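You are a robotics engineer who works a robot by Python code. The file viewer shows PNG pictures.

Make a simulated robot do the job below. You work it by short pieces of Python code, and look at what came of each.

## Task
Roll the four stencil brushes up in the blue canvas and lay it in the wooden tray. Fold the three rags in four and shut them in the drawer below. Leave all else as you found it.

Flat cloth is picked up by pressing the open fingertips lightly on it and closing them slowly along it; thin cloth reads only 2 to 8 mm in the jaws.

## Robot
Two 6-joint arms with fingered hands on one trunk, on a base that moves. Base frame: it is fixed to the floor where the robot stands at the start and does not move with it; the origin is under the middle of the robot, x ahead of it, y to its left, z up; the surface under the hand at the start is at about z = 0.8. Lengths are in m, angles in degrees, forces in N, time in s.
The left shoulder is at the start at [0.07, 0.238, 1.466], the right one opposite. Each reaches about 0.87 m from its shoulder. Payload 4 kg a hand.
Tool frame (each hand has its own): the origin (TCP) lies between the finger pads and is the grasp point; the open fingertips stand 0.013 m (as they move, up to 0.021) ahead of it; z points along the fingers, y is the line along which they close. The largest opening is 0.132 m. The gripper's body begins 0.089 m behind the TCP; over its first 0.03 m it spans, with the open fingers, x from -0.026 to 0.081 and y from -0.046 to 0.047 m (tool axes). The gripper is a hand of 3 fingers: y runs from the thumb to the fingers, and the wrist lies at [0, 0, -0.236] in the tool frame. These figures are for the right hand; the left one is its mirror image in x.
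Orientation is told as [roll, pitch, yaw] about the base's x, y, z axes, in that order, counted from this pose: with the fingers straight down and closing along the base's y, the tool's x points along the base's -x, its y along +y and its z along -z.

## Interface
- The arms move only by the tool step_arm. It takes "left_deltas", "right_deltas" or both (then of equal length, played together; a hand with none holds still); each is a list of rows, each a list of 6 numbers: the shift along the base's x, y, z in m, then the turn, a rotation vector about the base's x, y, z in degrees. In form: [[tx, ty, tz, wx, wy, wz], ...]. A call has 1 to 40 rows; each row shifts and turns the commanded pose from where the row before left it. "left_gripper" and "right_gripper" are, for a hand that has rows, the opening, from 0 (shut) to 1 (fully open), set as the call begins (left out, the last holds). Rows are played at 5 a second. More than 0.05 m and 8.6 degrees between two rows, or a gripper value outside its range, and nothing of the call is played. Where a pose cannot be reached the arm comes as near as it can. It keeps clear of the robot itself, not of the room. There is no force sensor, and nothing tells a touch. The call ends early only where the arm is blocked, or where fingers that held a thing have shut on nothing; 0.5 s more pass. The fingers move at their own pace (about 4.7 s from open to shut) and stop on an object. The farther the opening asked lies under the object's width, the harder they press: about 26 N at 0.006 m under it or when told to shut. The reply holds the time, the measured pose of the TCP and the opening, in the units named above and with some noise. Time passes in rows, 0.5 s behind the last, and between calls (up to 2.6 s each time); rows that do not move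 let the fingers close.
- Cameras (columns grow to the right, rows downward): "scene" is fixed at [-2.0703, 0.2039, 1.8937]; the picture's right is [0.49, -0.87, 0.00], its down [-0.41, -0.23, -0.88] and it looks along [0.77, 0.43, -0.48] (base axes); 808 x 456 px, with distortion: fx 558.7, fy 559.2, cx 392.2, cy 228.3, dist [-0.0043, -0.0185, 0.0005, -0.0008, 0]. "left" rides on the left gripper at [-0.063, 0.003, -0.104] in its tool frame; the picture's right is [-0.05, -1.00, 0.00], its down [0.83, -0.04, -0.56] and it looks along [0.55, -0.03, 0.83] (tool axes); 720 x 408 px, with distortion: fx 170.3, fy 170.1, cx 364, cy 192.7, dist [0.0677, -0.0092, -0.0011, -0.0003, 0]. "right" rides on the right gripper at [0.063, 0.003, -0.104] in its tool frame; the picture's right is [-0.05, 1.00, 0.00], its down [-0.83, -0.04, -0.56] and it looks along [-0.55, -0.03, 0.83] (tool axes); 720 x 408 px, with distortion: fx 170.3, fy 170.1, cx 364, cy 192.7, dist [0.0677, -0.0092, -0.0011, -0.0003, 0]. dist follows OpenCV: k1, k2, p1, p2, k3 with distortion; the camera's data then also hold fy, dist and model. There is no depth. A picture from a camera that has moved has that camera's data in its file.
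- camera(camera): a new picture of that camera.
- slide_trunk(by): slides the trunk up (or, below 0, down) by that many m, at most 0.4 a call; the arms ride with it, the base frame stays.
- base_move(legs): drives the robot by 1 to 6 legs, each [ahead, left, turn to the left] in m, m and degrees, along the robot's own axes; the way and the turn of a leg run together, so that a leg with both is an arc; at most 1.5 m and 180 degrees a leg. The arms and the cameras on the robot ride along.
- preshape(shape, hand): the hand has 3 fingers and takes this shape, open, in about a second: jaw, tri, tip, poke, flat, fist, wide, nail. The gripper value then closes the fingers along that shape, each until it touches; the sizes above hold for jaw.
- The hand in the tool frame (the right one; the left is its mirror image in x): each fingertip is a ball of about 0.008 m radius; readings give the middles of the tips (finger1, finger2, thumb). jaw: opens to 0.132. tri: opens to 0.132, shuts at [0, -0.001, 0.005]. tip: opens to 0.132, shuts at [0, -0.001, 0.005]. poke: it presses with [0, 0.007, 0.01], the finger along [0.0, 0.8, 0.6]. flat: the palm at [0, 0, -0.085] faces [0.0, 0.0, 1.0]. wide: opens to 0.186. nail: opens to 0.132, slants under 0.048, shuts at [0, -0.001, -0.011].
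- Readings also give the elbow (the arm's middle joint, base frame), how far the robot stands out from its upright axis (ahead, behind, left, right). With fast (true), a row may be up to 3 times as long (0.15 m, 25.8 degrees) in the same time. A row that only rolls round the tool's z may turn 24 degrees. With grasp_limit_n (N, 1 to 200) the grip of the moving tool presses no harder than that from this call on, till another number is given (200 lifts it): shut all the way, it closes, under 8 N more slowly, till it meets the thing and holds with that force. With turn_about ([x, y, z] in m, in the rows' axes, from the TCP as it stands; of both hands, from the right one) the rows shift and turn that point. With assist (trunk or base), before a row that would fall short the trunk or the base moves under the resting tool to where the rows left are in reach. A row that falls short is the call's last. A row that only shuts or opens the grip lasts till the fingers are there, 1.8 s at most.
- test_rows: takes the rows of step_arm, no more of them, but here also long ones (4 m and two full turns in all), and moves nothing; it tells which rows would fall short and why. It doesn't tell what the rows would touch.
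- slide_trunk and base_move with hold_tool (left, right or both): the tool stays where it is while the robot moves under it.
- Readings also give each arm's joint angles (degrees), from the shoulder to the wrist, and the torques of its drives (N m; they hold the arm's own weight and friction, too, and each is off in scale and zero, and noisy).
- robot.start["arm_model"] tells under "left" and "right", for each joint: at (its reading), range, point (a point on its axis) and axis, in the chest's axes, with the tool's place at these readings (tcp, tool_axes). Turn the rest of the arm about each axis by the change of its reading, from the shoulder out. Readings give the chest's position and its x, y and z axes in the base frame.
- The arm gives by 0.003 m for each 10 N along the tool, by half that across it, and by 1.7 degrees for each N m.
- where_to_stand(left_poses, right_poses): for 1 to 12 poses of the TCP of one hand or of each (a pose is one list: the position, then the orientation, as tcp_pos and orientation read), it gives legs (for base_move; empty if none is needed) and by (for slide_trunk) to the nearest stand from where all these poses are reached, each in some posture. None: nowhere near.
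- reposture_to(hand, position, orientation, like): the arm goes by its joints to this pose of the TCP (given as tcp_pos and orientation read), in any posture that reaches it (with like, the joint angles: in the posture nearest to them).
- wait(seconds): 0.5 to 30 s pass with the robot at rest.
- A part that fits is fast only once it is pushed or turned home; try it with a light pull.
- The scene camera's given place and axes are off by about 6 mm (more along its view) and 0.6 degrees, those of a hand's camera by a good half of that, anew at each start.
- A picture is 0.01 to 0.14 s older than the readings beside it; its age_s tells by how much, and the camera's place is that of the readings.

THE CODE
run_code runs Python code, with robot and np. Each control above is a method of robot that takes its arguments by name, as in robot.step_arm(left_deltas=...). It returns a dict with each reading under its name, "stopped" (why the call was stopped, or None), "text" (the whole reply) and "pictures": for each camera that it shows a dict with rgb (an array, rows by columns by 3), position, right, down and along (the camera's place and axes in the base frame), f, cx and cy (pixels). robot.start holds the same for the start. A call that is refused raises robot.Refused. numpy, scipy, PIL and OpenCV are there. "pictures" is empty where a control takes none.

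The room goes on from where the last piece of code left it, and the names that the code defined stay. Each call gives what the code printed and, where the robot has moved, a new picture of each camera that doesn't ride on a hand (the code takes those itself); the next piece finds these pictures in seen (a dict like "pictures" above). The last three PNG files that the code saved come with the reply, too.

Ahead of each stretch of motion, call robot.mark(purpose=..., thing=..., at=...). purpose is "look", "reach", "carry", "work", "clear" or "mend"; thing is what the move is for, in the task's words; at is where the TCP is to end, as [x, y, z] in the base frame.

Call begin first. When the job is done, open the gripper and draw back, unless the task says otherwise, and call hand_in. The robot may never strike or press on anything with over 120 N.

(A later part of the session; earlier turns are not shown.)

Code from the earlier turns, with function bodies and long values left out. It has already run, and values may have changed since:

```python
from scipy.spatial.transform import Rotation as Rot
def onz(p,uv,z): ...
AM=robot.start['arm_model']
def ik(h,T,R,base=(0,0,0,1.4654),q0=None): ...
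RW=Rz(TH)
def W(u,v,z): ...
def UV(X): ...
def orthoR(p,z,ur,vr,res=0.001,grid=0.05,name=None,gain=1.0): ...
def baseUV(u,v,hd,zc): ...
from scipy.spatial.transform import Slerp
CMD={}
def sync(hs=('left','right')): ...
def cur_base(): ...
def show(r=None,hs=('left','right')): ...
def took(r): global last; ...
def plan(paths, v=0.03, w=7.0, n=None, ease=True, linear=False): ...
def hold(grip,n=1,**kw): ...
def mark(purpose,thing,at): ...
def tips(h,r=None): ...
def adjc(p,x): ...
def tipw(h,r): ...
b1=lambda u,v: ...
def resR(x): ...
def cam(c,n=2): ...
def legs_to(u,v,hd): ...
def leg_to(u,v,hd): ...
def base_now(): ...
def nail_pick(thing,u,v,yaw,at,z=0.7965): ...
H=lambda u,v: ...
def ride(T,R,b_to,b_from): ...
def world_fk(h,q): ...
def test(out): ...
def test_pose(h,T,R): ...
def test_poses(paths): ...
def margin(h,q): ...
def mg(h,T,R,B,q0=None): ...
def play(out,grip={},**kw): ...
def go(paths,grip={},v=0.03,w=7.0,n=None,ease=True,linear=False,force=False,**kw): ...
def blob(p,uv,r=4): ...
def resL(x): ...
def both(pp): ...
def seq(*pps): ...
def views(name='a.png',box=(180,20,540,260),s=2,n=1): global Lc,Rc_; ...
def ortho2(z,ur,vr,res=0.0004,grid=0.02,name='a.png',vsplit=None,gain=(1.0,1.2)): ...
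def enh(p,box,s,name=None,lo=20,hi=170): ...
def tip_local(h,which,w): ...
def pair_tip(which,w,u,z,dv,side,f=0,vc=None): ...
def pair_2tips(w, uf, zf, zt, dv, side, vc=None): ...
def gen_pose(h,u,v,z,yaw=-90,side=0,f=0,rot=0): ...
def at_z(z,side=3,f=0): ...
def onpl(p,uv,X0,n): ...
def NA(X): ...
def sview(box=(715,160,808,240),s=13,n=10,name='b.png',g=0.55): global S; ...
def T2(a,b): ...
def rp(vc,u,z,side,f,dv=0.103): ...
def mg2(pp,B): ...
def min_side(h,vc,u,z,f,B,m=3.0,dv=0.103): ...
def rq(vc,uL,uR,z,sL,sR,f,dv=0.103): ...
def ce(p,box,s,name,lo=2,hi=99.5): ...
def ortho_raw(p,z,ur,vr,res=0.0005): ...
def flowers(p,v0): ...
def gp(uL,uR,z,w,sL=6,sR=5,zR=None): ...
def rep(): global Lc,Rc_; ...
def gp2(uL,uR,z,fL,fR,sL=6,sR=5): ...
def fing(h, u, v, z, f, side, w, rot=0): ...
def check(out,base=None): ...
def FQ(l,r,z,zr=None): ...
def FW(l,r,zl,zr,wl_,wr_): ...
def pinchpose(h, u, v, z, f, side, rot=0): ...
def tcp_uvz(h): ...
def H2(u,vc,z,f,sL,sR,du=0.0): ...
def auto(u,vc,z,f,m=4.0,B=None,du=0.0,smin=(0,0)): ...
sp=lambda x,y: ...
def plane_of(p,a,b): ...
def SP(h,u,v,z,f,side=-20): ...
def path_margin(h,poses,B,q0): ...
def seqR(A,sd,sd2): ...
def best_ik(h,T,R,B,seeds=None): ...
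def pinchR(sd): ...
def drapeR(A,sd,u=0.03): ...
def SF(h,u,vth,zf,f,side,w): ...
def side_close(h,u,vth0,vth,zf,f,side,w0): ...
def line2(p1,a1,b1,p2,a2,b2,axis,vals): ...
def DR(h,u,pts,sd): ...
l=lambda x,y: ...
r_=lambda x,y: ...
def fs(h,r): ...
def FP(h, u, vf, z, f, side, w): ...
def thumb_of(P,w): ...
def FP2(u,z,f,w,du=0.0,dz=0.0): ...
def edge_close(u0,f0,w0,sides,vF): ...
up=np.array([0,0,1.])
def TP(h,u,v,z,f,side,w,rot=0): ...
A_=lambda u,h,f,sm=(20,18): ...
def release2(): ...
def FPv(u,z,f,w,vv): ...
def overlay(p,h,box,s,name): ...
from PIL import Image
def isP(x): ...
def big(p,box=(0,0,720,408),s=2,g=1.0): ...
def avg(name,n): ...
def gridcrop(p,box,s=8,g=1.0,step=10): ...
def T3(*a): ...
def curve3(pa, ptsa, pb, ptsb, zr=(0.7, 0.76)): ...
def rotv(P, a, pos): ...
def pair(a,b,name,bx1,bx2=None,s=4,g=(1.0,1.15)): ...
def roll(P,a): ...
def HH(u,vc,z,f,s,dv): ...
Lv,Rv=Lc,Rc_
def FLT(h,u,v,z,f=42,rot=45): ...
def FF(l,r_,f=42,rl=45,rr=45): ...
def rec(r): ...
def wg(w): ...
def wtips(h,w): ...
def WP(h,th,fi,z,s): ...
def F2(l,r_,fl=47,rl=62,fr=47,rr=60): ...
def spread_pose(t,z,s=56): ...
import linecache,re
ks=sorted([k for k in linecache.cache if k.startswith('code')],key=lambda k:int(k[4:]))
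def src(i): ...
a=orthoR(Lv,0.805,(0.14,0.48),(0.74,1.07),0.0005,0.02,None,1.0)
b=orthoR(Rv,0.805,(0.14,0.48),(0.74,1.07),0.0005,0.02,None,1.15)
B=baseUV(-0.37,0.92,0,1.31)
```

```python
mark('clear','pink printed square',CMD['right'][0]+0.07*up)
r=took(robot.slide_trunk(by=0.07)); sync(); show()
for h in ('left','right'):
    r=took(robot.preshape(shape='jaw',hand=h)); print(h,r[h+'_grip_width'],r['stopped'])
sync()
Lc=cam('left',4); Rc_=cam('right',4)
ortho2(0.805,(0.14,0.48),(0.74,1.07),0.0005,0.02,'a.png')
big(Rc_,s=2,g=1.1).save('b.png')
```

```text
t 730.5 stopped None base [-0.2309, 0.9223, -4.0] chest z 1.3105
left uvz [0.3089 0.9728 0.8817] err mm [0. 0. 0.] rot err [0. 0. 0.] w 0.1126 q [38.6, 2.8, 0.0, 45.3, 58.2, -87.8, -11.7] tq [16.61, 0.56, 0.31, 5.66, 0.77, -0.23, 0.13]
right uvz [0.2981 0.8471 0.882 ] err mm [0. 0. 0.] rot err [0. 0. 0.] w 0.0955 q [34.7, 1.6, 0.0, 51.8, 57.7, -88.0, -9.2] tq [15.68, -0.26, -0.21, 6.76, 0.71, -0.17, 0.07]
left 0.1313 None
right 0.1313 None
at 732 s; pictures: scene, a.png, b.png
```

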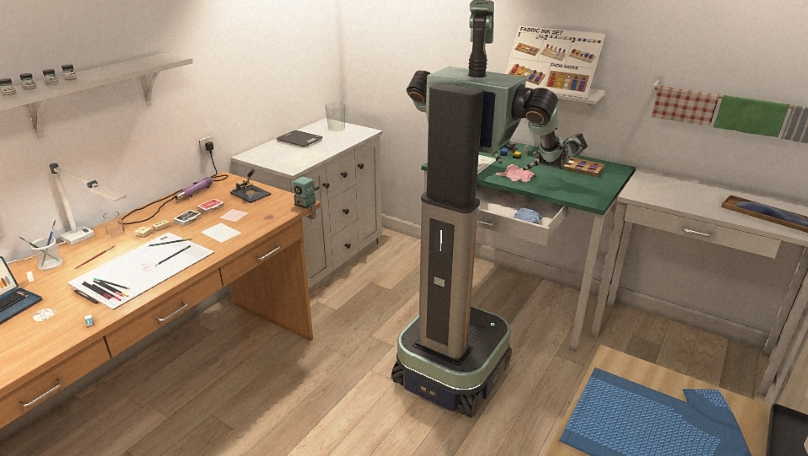

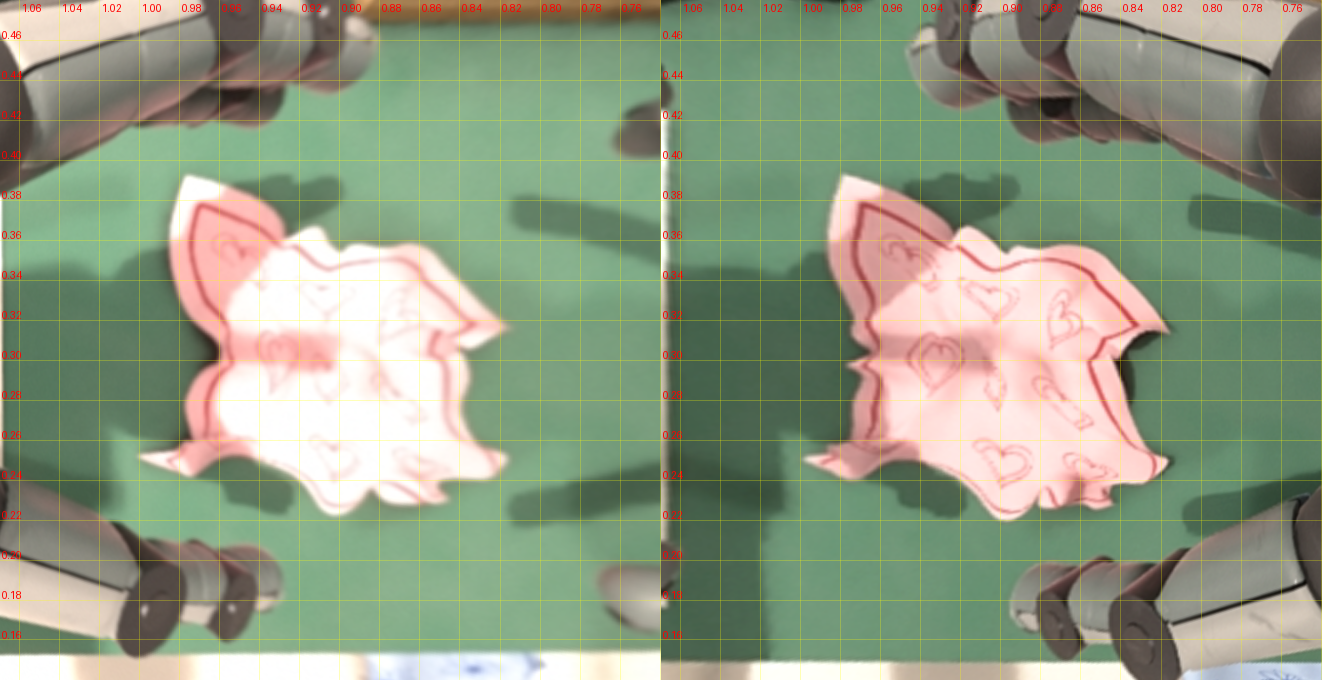

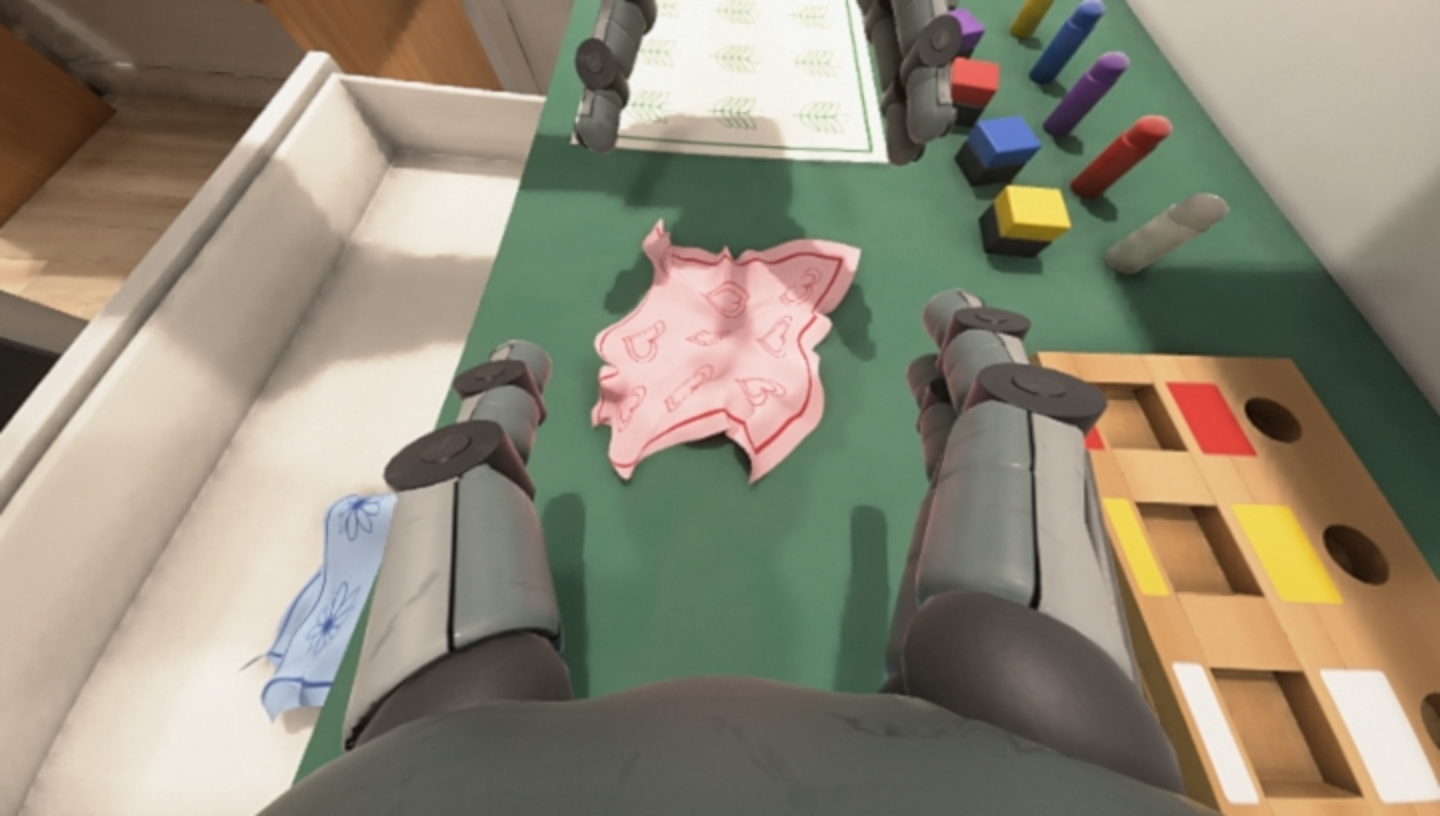

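```python
mark('mend','blue printed square, folded by mistake',SP('right',0.06,0.72,0.7215,2,-3)[0])
r=took(robot.base_move(legs=[leg_to(-0.37,0.92,0)])); sync(); print(base_now())
PLw=gen_pose('left',0.05,0.915,0.85,side=66,f=12)
pre=SP('right',0.055,0.725,0.80,3,-5)
Rm_=gen_pose('right',0.12,0.76,0.89,side=25,f=10,rot=42)
Lm_=gen_pose('left',0.13,0.96,0.885,side=61,f=6)
r=go({'left':[Lm_,PLw],'right':[Rm_,pre]},{'left':0.04,'right':0.04},v=0.03)
Lc=cam('left',8); Rc_=cam('right',8); print(tips('right'))
gridcrop(Lc,(270,40,450,220),6,0.9).save('a.png'); gridcrop(Rc_,(240,20,500,240),5,1.15).save('b.png')
```

```text
[-0.3706  0.9162 -0.6   ]
check left rows 17 min margin 6.5 at 16 worst err 0.0001 q end [ -3.  -3.   0.  90.  64. -83. -13.]
check right rows 17 min margin 0.0 at 7 worst err 0.0185 q end [ -2.  -8.   0. 105.  -5. -98. -92.]
Traceback (most recent call last):
  File "code295", line 7, in <module>
    r=go({'left':[Lm_,PLw],'right':[Rm_,pre]},{'left':0.04,'right':0.04},v=0.03)
  File "code41", line 22, in go
    out=plan(paths,v,w,n,ease,linear); check(out)
                                       ~~~~~^^^^^
  File "code110", line 10, in check
    if mmin<99: raise RuntimeError('margin too small')
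                ^^^^^^^^^^^^^^^^^^^^^^^^^^^^^^^^^^^^^^
RuntimeError: margin too small
at 734 s; pictures: scene
```

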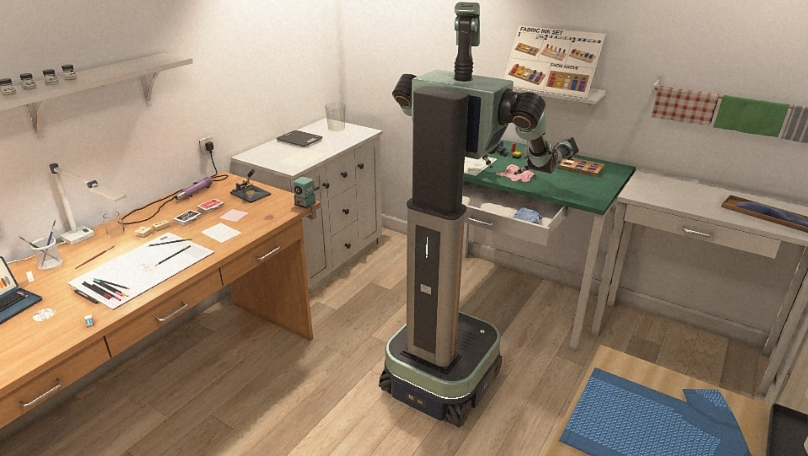

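```python
print(AM['right']['range'])
def trypath(paths,v=0.03,w=7.0,B=None):
    out=plan(paths,v,w)
    try: check(out,B); return True
    except RuntimeError: return False
sl=Slerp([0,1],Rot.from_matrix([CMD['right'][1],pre[1]]))
for z,f in ((0.865,10),(0.87,16)):
    Rm_=(W(0.10,0.75,z),RW@Rot.from_euler('y',-f,degrees=True).as_matrix()@RW.T@sl(0.55).as_matrix())
    print(z,f,trypath({'left':[Lm_,PLw],'right':[Rm_,pre]}))
```

```text
[[-66.0, 170.0], [-23.0, 147.0], [0.0, 0.0], [2.0, 144.0], [-164.0, 164.0], [-115.0, 115.0], [-172.0, 172.0]]
check left rows 17 min margin 6.5 at 16 worst err 0.0000 q end [ -3.  -3.   0.  90.  64. -83. -13.]
check right rows 17 min margin 3.5 at 16 worst err 0.0000 q end [ -2.  -8.   0. 105.  -5. -98. -92.]
0.865 10 True
check left rows 17 min margin 6.5 at 16 worst err 0.0001 q end [ -3.  -3.   0.  90.  64. -83. -13.]
check right rows 17 min margin 3.5 at 16 worst err 0.0000 q end [ -2.  -8.   0. 105.  -5. -98. -92.]
0.87 16 True
at 734 s; pictures: none, as the robot has not moved
```

```python
Rm_=(W(0.10,0.75,0.865),RW@Rot.from_euler('y',-10,degrees=True).as_matrix()@RW.T@sl(0.55).as_matrix())
r=go({'left':[Lm_,PLw],'right':[Rm_,pre]},{'left':0.04,'right':0.04},v=0.03)
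Lc=cam('left',8); Rc_=cam('right',8); print(tips('right'))
gridcrop(Lc,(270,40,450,220),6,0.9).save('a.png'); gridcrop(Rc_,(240,20,500,240),5,1.15).save('b.png')
```

```text
check left rows 17 min margin 6.5 at 16 worst err 0.0000 q end [ -3.  -3.   0.  90.  64. -83. -13.]
check right rows 17 min margin 3.5 at 16 worst err 0.0000 q end [ -2.  -8.   0. 105.  -5. -98. -92.]
t 737.7 stopped None base [-0.3007, 0.9413, -4.9] chest z 1.3105
left uvz [0.0495 0.9146 0.8515] err mm [-0.5 -0.4  1.5] rot err [ 0.1 -0.   0.2] w 0.0398 q [-3.1, -4.5, 0.0, 90.6, 62.1, -83.9, -13.3] tq [6.27, -1.22, 0.3, 5.78, 0.9, -0.15, 0.12]
right uvz [0.0545 0.7251 0.8005] err mm [-0.5  0.1  0.5] rot err [-0.  -0.   0.1] w 0.0384 q [-2.0, -6.8, 0.0, 105.7, -3.8, -98.5, -91.3] tq [7.88, -1.65, -0.12, 6.44, -0.01, 0.01, 0.05]
[[0.0428 0.7534 0.7958]
 [0.0672 0.7539 0.7979]
 [0.0546 0.6964 0.7947]]
at 738 s; pictures: scene, a.png, b.png
```

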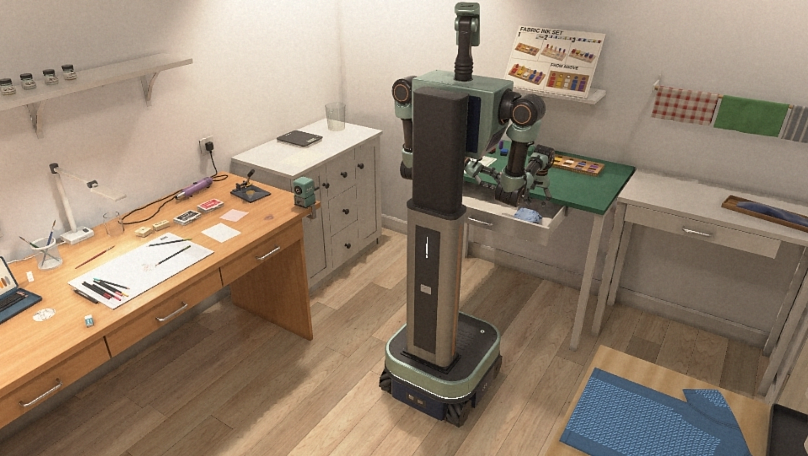

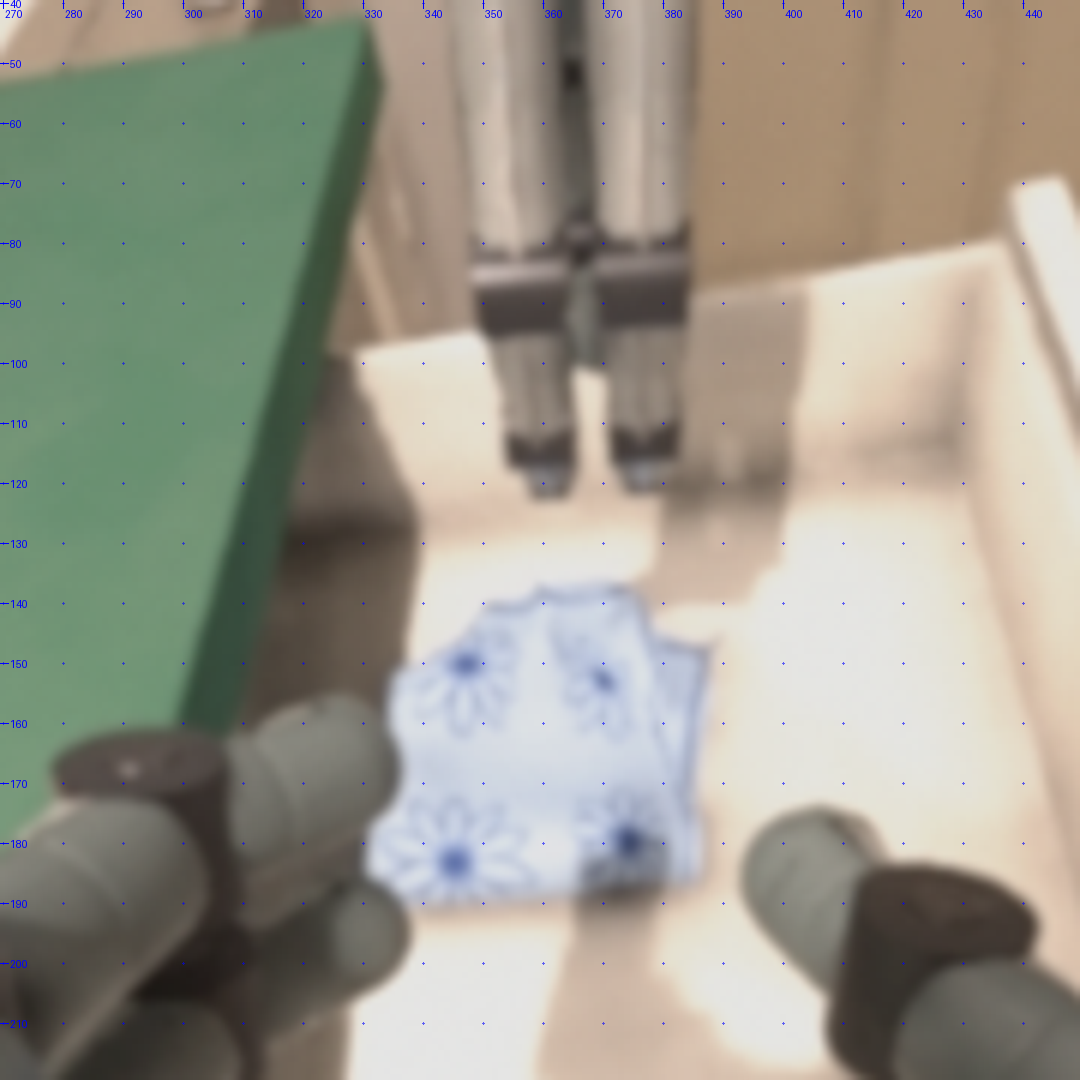

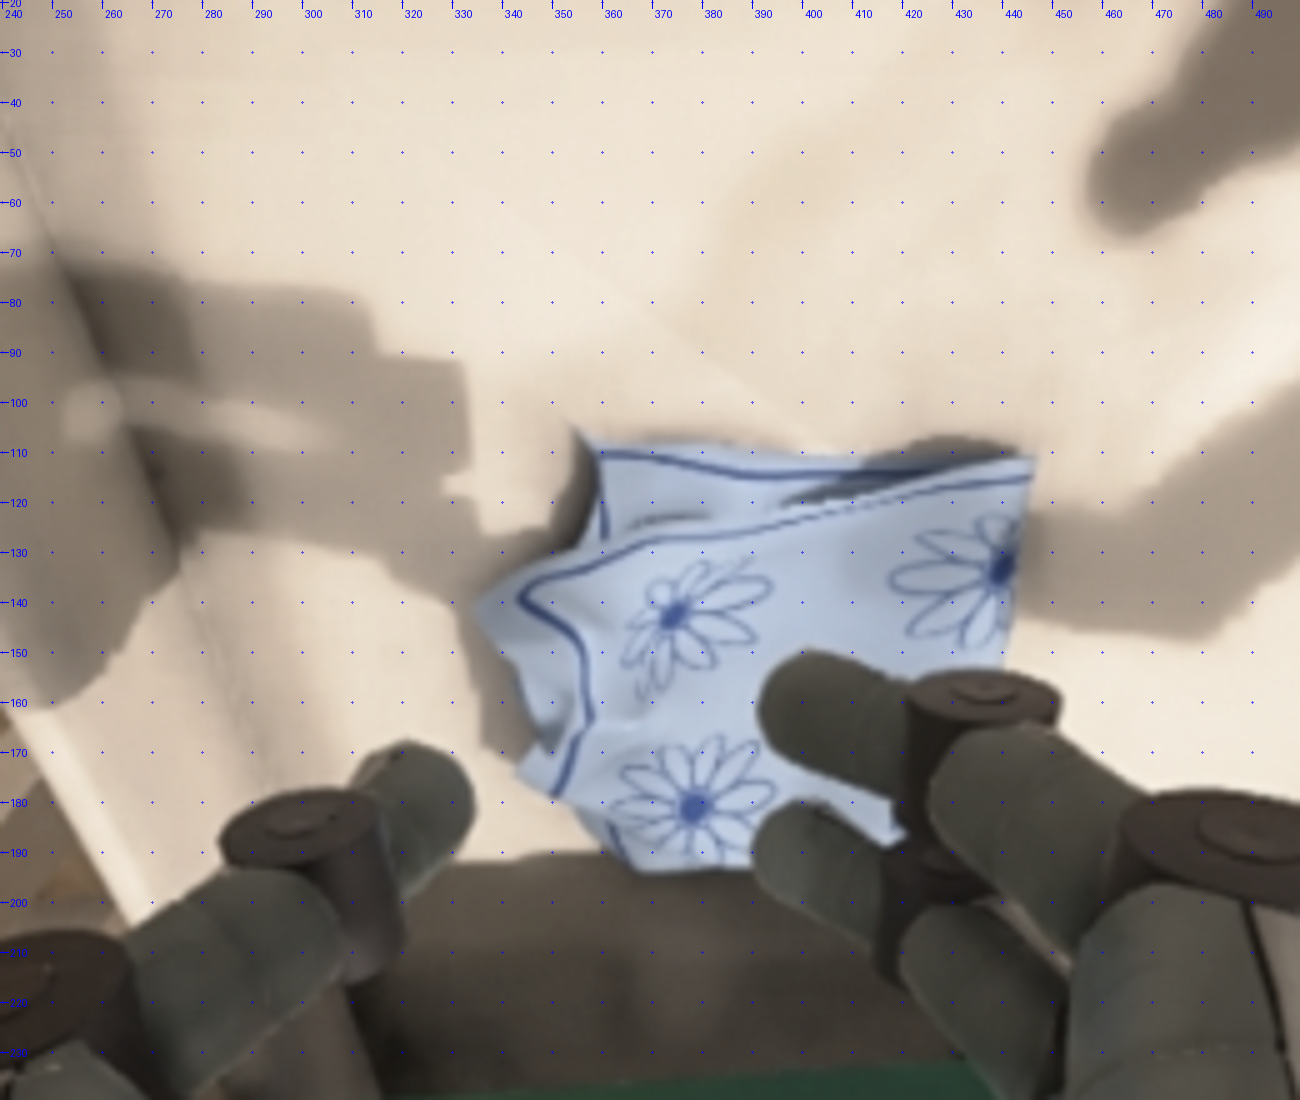

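```python
print('flower1',T3((Lc,(370,153)),(Rc_,(374.3,142.6))))
print('flower2',T3((Lc,(347,150)),(Rc_,(378.3,181))))
print('flower3',T3((Lc,(374.3,180)),(Rc_,(439.7,133.3))))
print('FR',T3((Lc,(373.5,136.5)),(Rc_,(333.5,141))))
print('FL',T3((Lc,(388,147)),(Rc_,(357,108))))
print('crease',T3((Lc,(386,186)),(Rc_,(446.5,111))))
ortho2(0.72,(0.0,0.16),(0.67,0.85),0.00025,0.01,'a.png',gain=(0.9,1.15))
```

```text
flower1 (array([0.0641, 0.7407, 0.7123]), [[0.8, 0.3], [-0.3, 1.5]])
flower2 (array([0.1059, 0.7436, 0.7285]), [[0.7, 0.4], [-0.2, 1.1]])
flower3 (array([0.0562, 0.8103, 0.7184]), [[0.5, 0.1], [-0.3, 0.8]])
FR (array([0.0579, 0.6955, 0.7133]), [[0.3, 0.1], [-0.1, 0.7]])
FL (array([0.029 , 0.7238, 0.707 ]), [[0.8, 0.2], [-0.2, 1.8]])
crease (array([0.0375, 0.8168, 0.7076]), [[0.4, 0.1], [-0.3, 0.8]])
at 738 s; pictures: a.png
```

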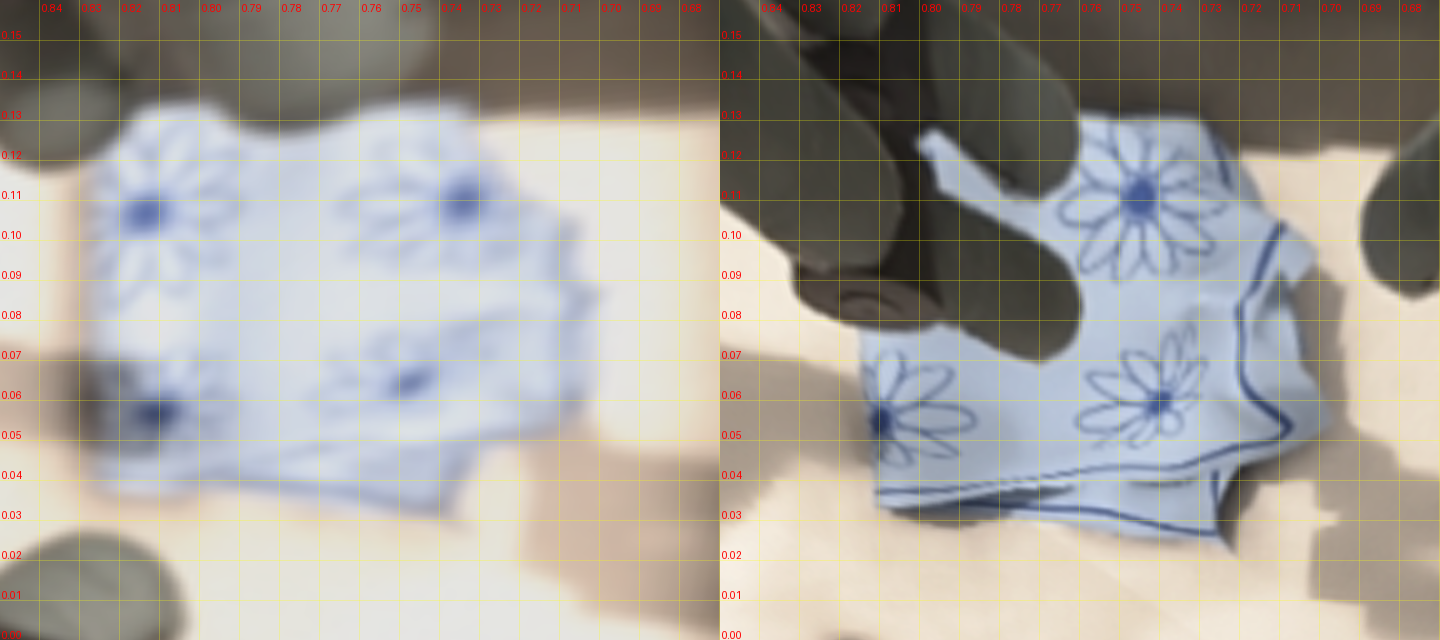

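```python
G=SP('right',0.061,0.714,0.7220,3,-4)
r=go({'right':[SP('right',0.060,0.716,0.755,3,-4),G]},{'right':0.036},v=0.018); print(tips('right'))
Ra1=cam('right',4); La1=cam('left',4)
pair(La1,Ra1,'a.png',(320,90,420,200),(270,110,470,250),s=5)
```

```text
check right rows 7 min margin 3.9 at 0 worst err 0.0000 q end [  0.  -4.   0.  89.  -1. -85. -91.]
t 739.6 stopped None base [-0.3007, 0.9413, -4.9] chest z 1.3105
right uvz [0.0607 0.7138 0.723 ] err mm [-0.3 -0.2  1. ] rot err [ 0.1 -0.   0. ] w 0.0367 q [-0.5, -3.1, 0.0, 90.3, 0.0, -85.7, -90.1] tq [7.05, -0.6, -0.2, 6.67, 0.0, 0.08, 0.0]
[[0.0494 0.7399 0.7187]
 [0.0732 0.7391 0.7199]
 [0.0609 0.687  0.7179]]
at 740 s; pictures: scene, a.png
```

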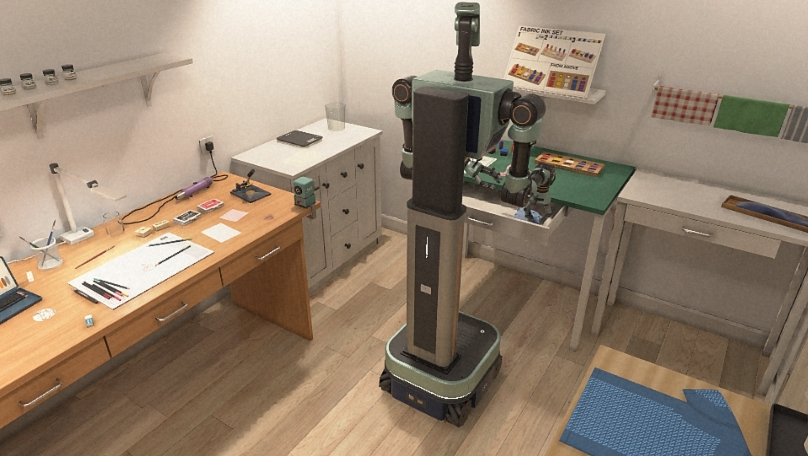

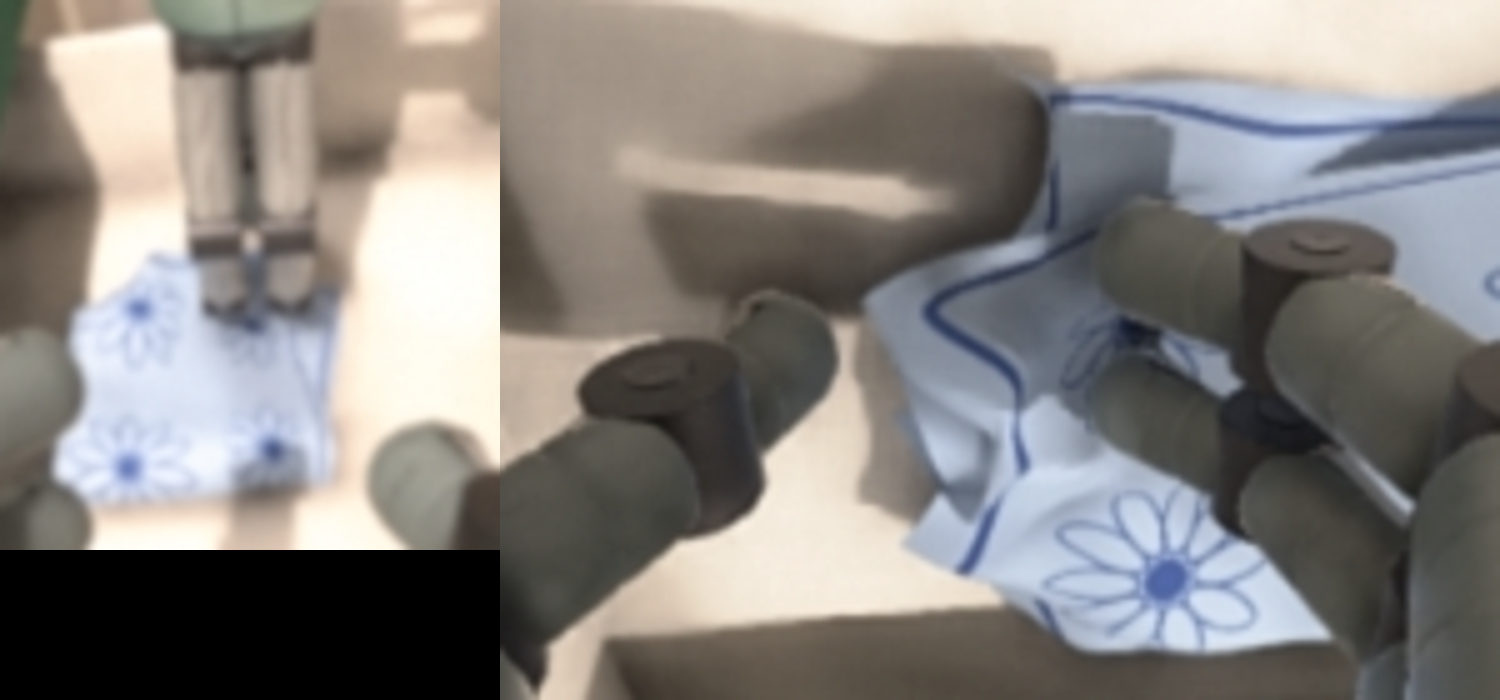

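```python
r=hold({'right':0.0},n=6,grasp_limit_n=20); print(tips('right'))
Ra2=cam('right',4); La2=cam('left',4)
r=go({'right':[SP('right',0.060,0.716,0.765,3,-4)]},v=0.01)
Lc=cam('left',8); Rc_=cam('right',8)
pair(La2,Ra2,'a.png',(320,90,420,200),(270,110,470,250),s=5)
pair(Lc,Rc_,'b.png',(320,90,420,200),(270,90,470,250),s=5,g=(0.9,1.15))
```

```text
t 744.7 stopped None base [-0.3007, 0.9413, -4.9] chest z 1.3105
right uvz [0.0598 0.714  0.7227] err mm [-1.2 -0.   0.7] rot err [ 0.1 -0.   0. ] w 0.0 q [-0.6, -3.2, 0.0, 90.3, -0.1, -85.6, -90.2] tq [7.74, -0.59, -0.14, 6.61, 0.07, 0.02, 0.03]
[[0.0483 0.7156 0.7169]
 [0.0723 0.7167 0.7179]
 [0.0601 0.7098 0.7184]]
check right rows 7 min margin 6.2 at 6 worst err 0.0001 q end [ -0.  -5.   0.  97.  -2. -93. -91.]
t 747.0 stopped None base [-0.3007, 0.9413, -4.9] chest z 1.3105
right uvz [0.0592 0.7164 0.7663] err mm [-0.8  0.4  1.3] rot err [ 0.1 -0.   0. ] w 0.0 q [-1.0, -4.1, 0.0, 98.6, -1.0, -93.5, -90.3] tq [8.06, -0.93, -0.17, 6.42, 0.01, -0.04, 0.03]
at 748 s; pictures: scene, a.png, b.png
```

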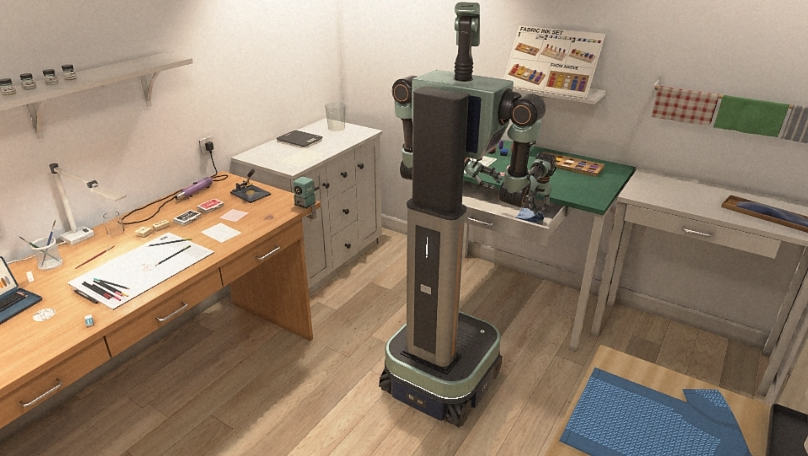

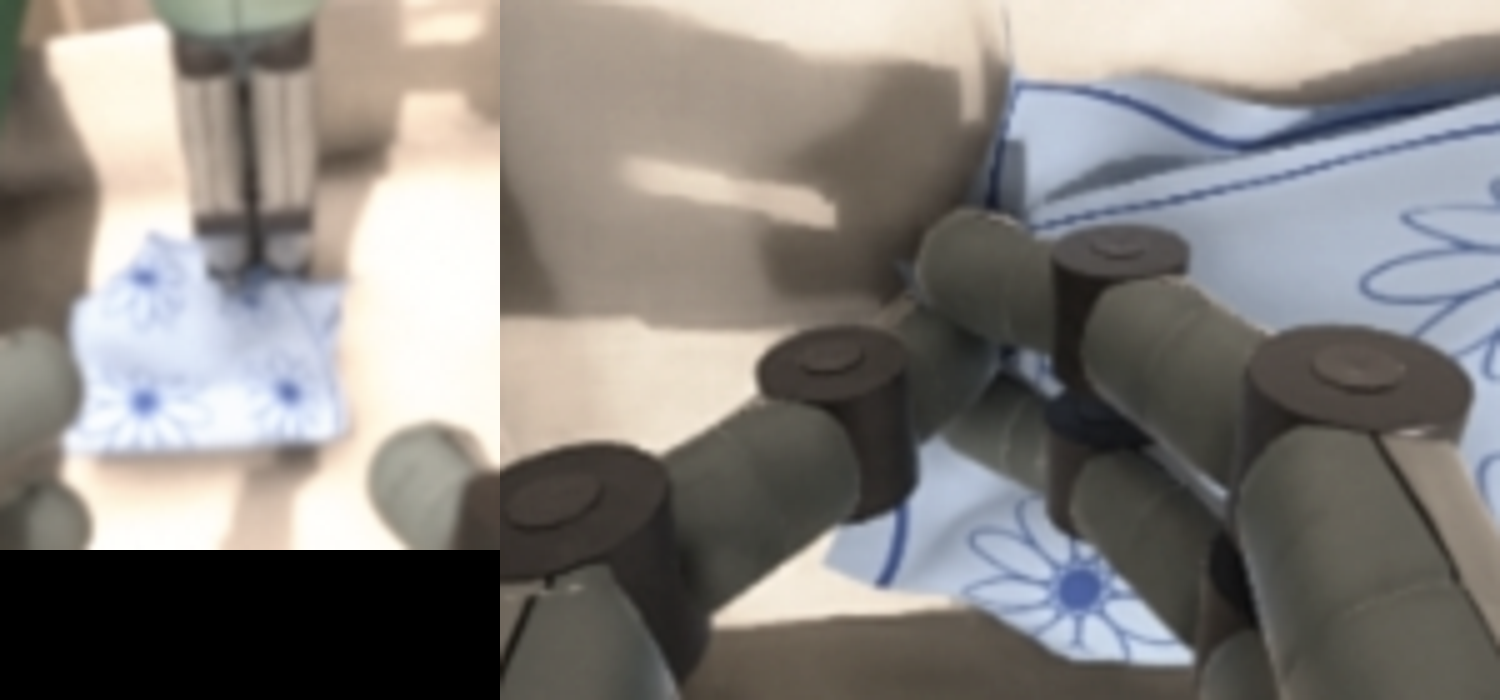

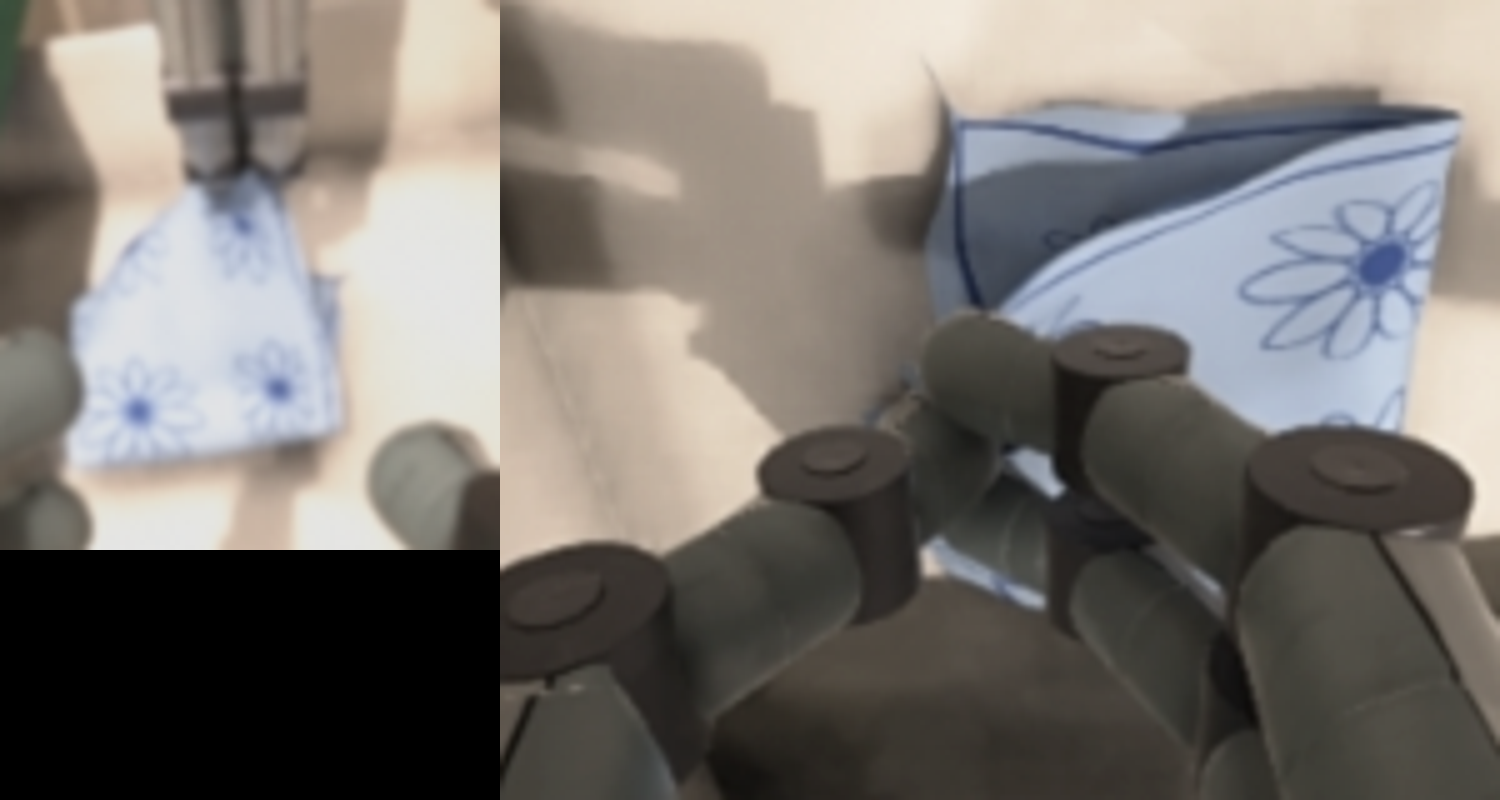

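```python
r=go({'right':[SP('right',0.05,0.738,0.83,8,-8),SP('right',0.04,0.766,0.93,20,-22)]},v=0.016)
Lc=cam('left',8); Rc_=cam('right',8); S=cam('scene',8)
gridcrop(Lc,(260,0,470,230),5,0.9).save('a.png'); gridcrop(Rc_,(270,90,470,290),5,1.15).save('b.png'); gridcrop(S,(490,150,570,240),11,1.2).save('c.png')
```

```text
check right rows 13 min margin 3.9 at 6 worst err 0.0000 q end [ -11.   -7.    0.  133.   13. -100.  -85.]
t 753.6 stopped None base [-0.3007, 0.9413, -4.9] chest z 1.3105
right uvz [0.0394 0.7654 0.9312] err mm [-0.6 -0.6  1.2] rot err [-0.1 -0.1  0.2] w 0.0 q [-10.8, -3.9, 0.0, 134.0, 15.5, -100.2, -82.1] tq [4.4, -0.12, -0.14, 6.24, 0.35, 0.48, 0.09]
at 755 s; pictures: scene, a.png, b.png, c.png
```

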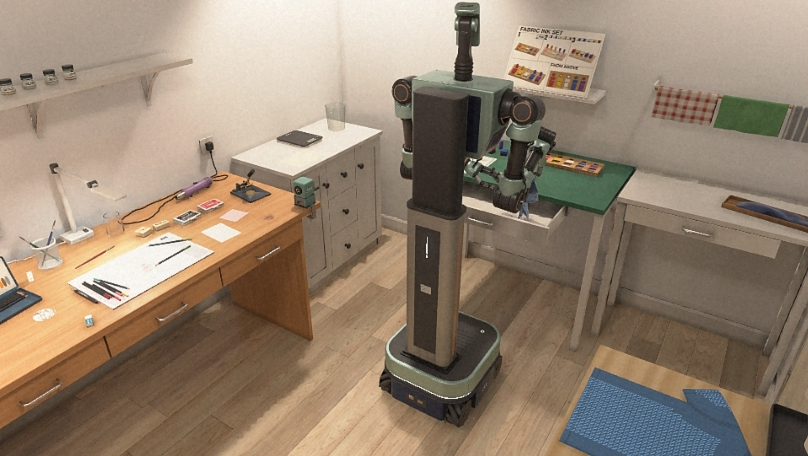

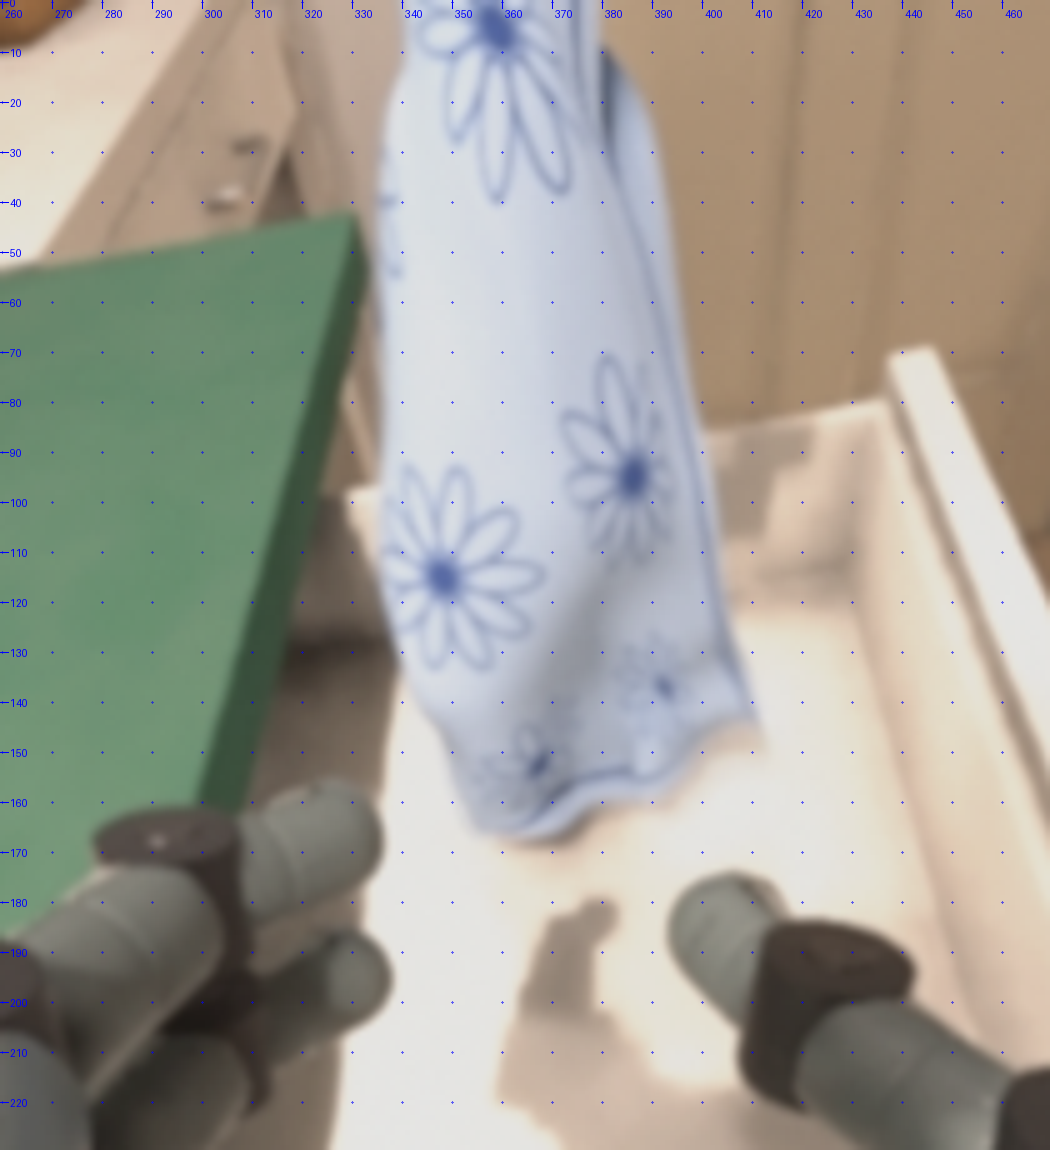

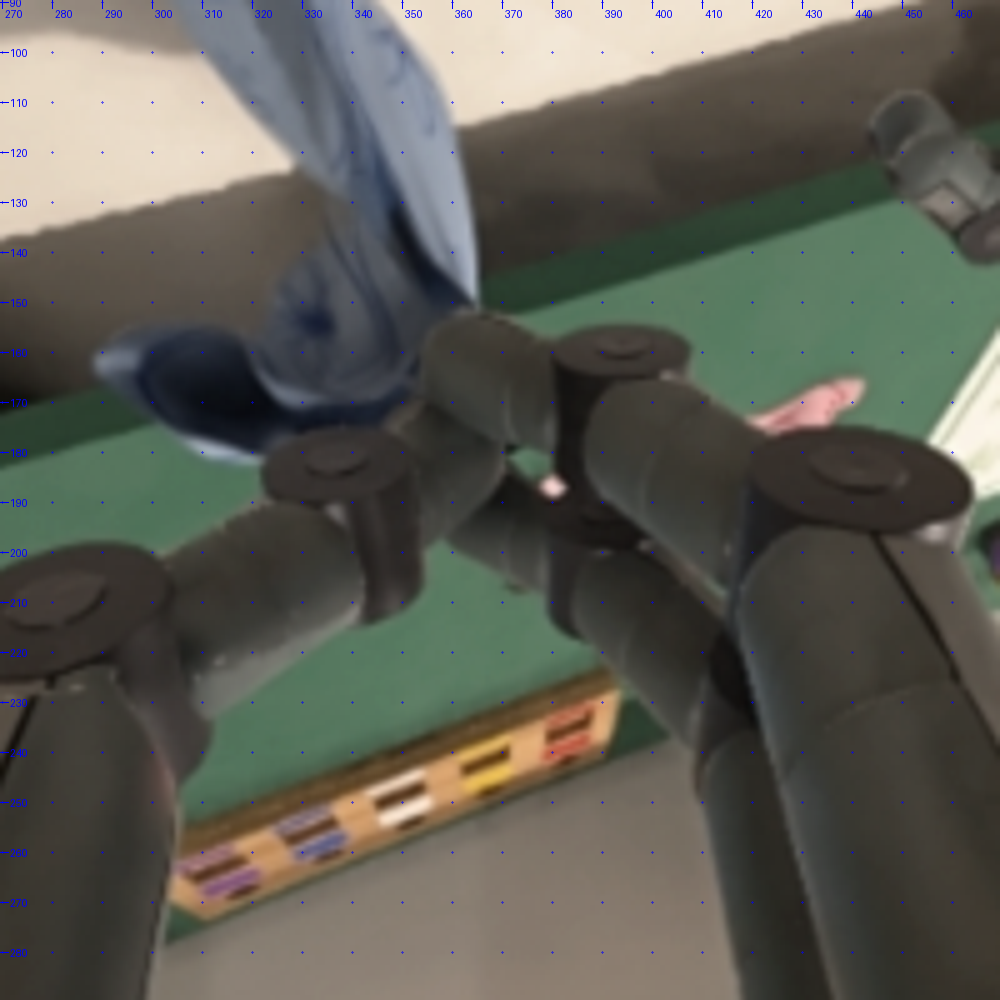

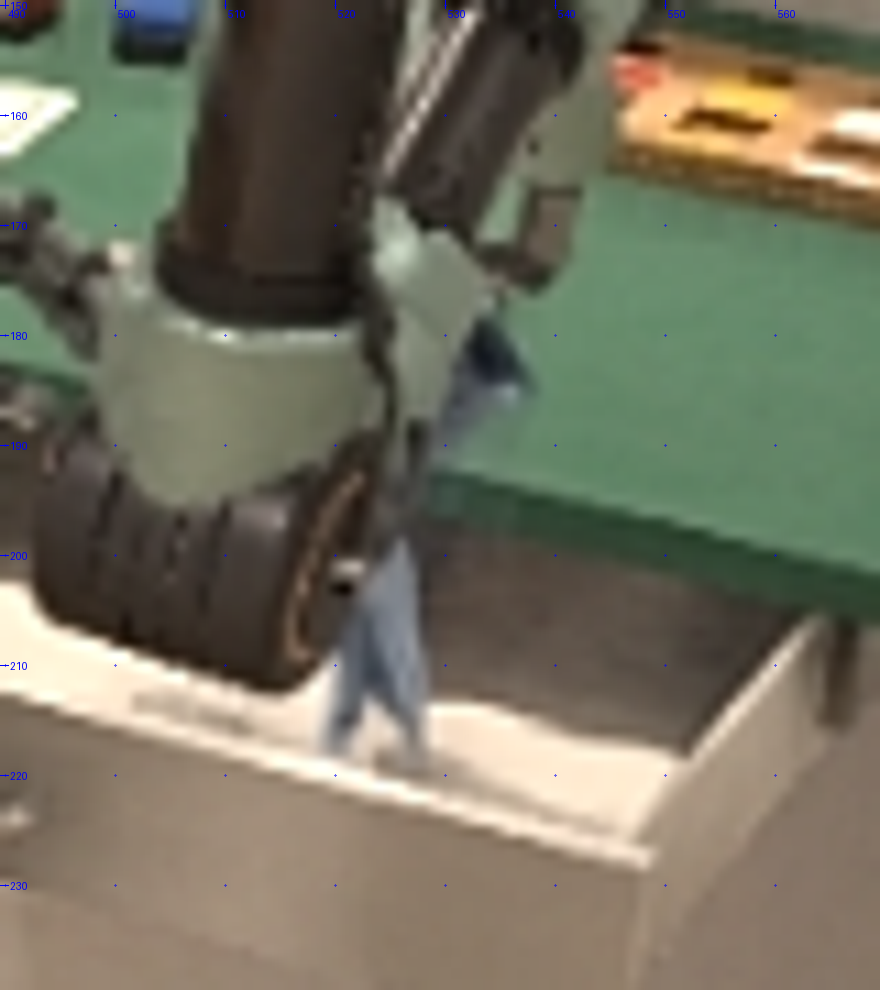

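```python
im=np.clip((Rc_['rgb'][0:220,250:420]/255.)**0.6*300,0,255).astype(np.uint8)
Image.fromarray(im).resize((170*5,220*5),Image.BICUBIC).save('a.png')
for nm,px in (('FL',(411,143)),):
    for z in (0.71,0.72,0.73): print(nm,z,UV(onz(Lc,px,z)))
print(T3((Lc,(411,143)),(S,(519.5,218))))
```

```text
FL 0.71 [-0.0137  0.7231  0.71  ]
FL 0.72 [-0.0118  0.7339  0.72  ]
FL 0.73 [-0.0099  0.7447  0.73  ]
(array([-0.0081,  0.7619,  0.7438]), [[0.7, 0.9], [0.4, -0.2]])
at 755 s; pictures: a.png
```

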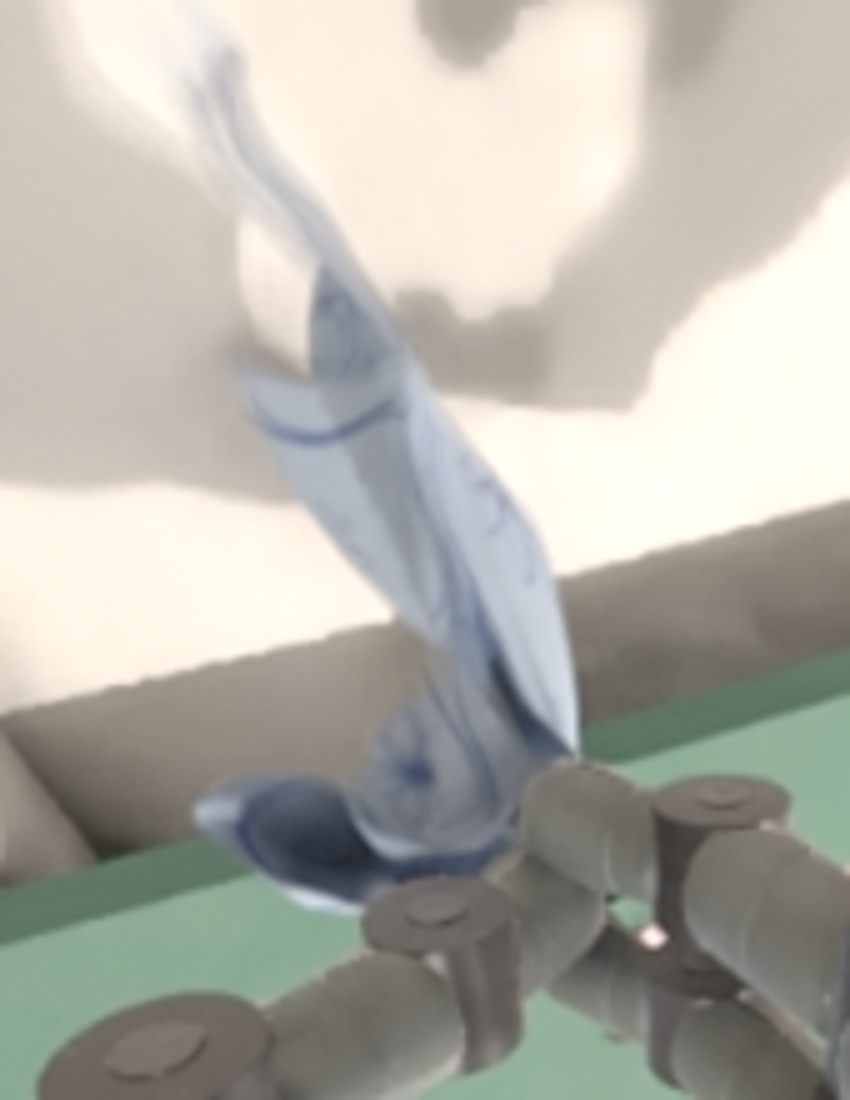

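```python
for bv in (0.916,0.88):
  for zc in (1.40,1.44):
    B=baseUV(-0.31,bv,0,zc); q=[0,0,0,100,10,-95,-85]; res=[]
    for u,v,z,f,sd in [(0.225,0.745,1.045,16,-22),(0.225,0.735,1.0,16,-22),(0.215,0.68,0.965,24,-22),(0.21,0.60,0.90,38,-22),(0.205,0.545,0.845,50,-22),(0.20,0.515,0.822,56,-22),(0.20,0.47,0.83,56,-22)]:
        q,e=ik('right',*SP('right',u,v,z,f,sd),B,q); res.append(round(margin('right',q),1) if e<1e-3 else -99)
    print(bv,zc,res,np.round(q))
```

```text
0.916 1.4 [np.float64(10.1), np.float64(12.5), np.float64(29.9), np.float64(42.6), np.float64(34.0), -99, -99] [  37.   33.    0.    2.   89.  -86. -148.]
0.916 1.44 [np.float64(10.2), np.float64(12.4), np.float64(28.0), np.float64(39.3), -99, -99, -99] [  22.   31.    0.   23.   96.  -83. -139.]
0.88 1.4 [np.float64(1.0), np.float64(4.3), np.float64(22.6), np.float64(38.5), np.float64(40.1), -99, -99] [  35.   31.    0.    4.   90.  -83. -147.]
0.88 1.44 [np.float64(1.9), np.float64(5.0), np.float64(21.4), np.float64(35.6), np.float64(21.6), -99, -99] [  22.   29.    0.   24.   95.  -80. -139.]
at 755 s; pictures: none, as the robot has not moved
```

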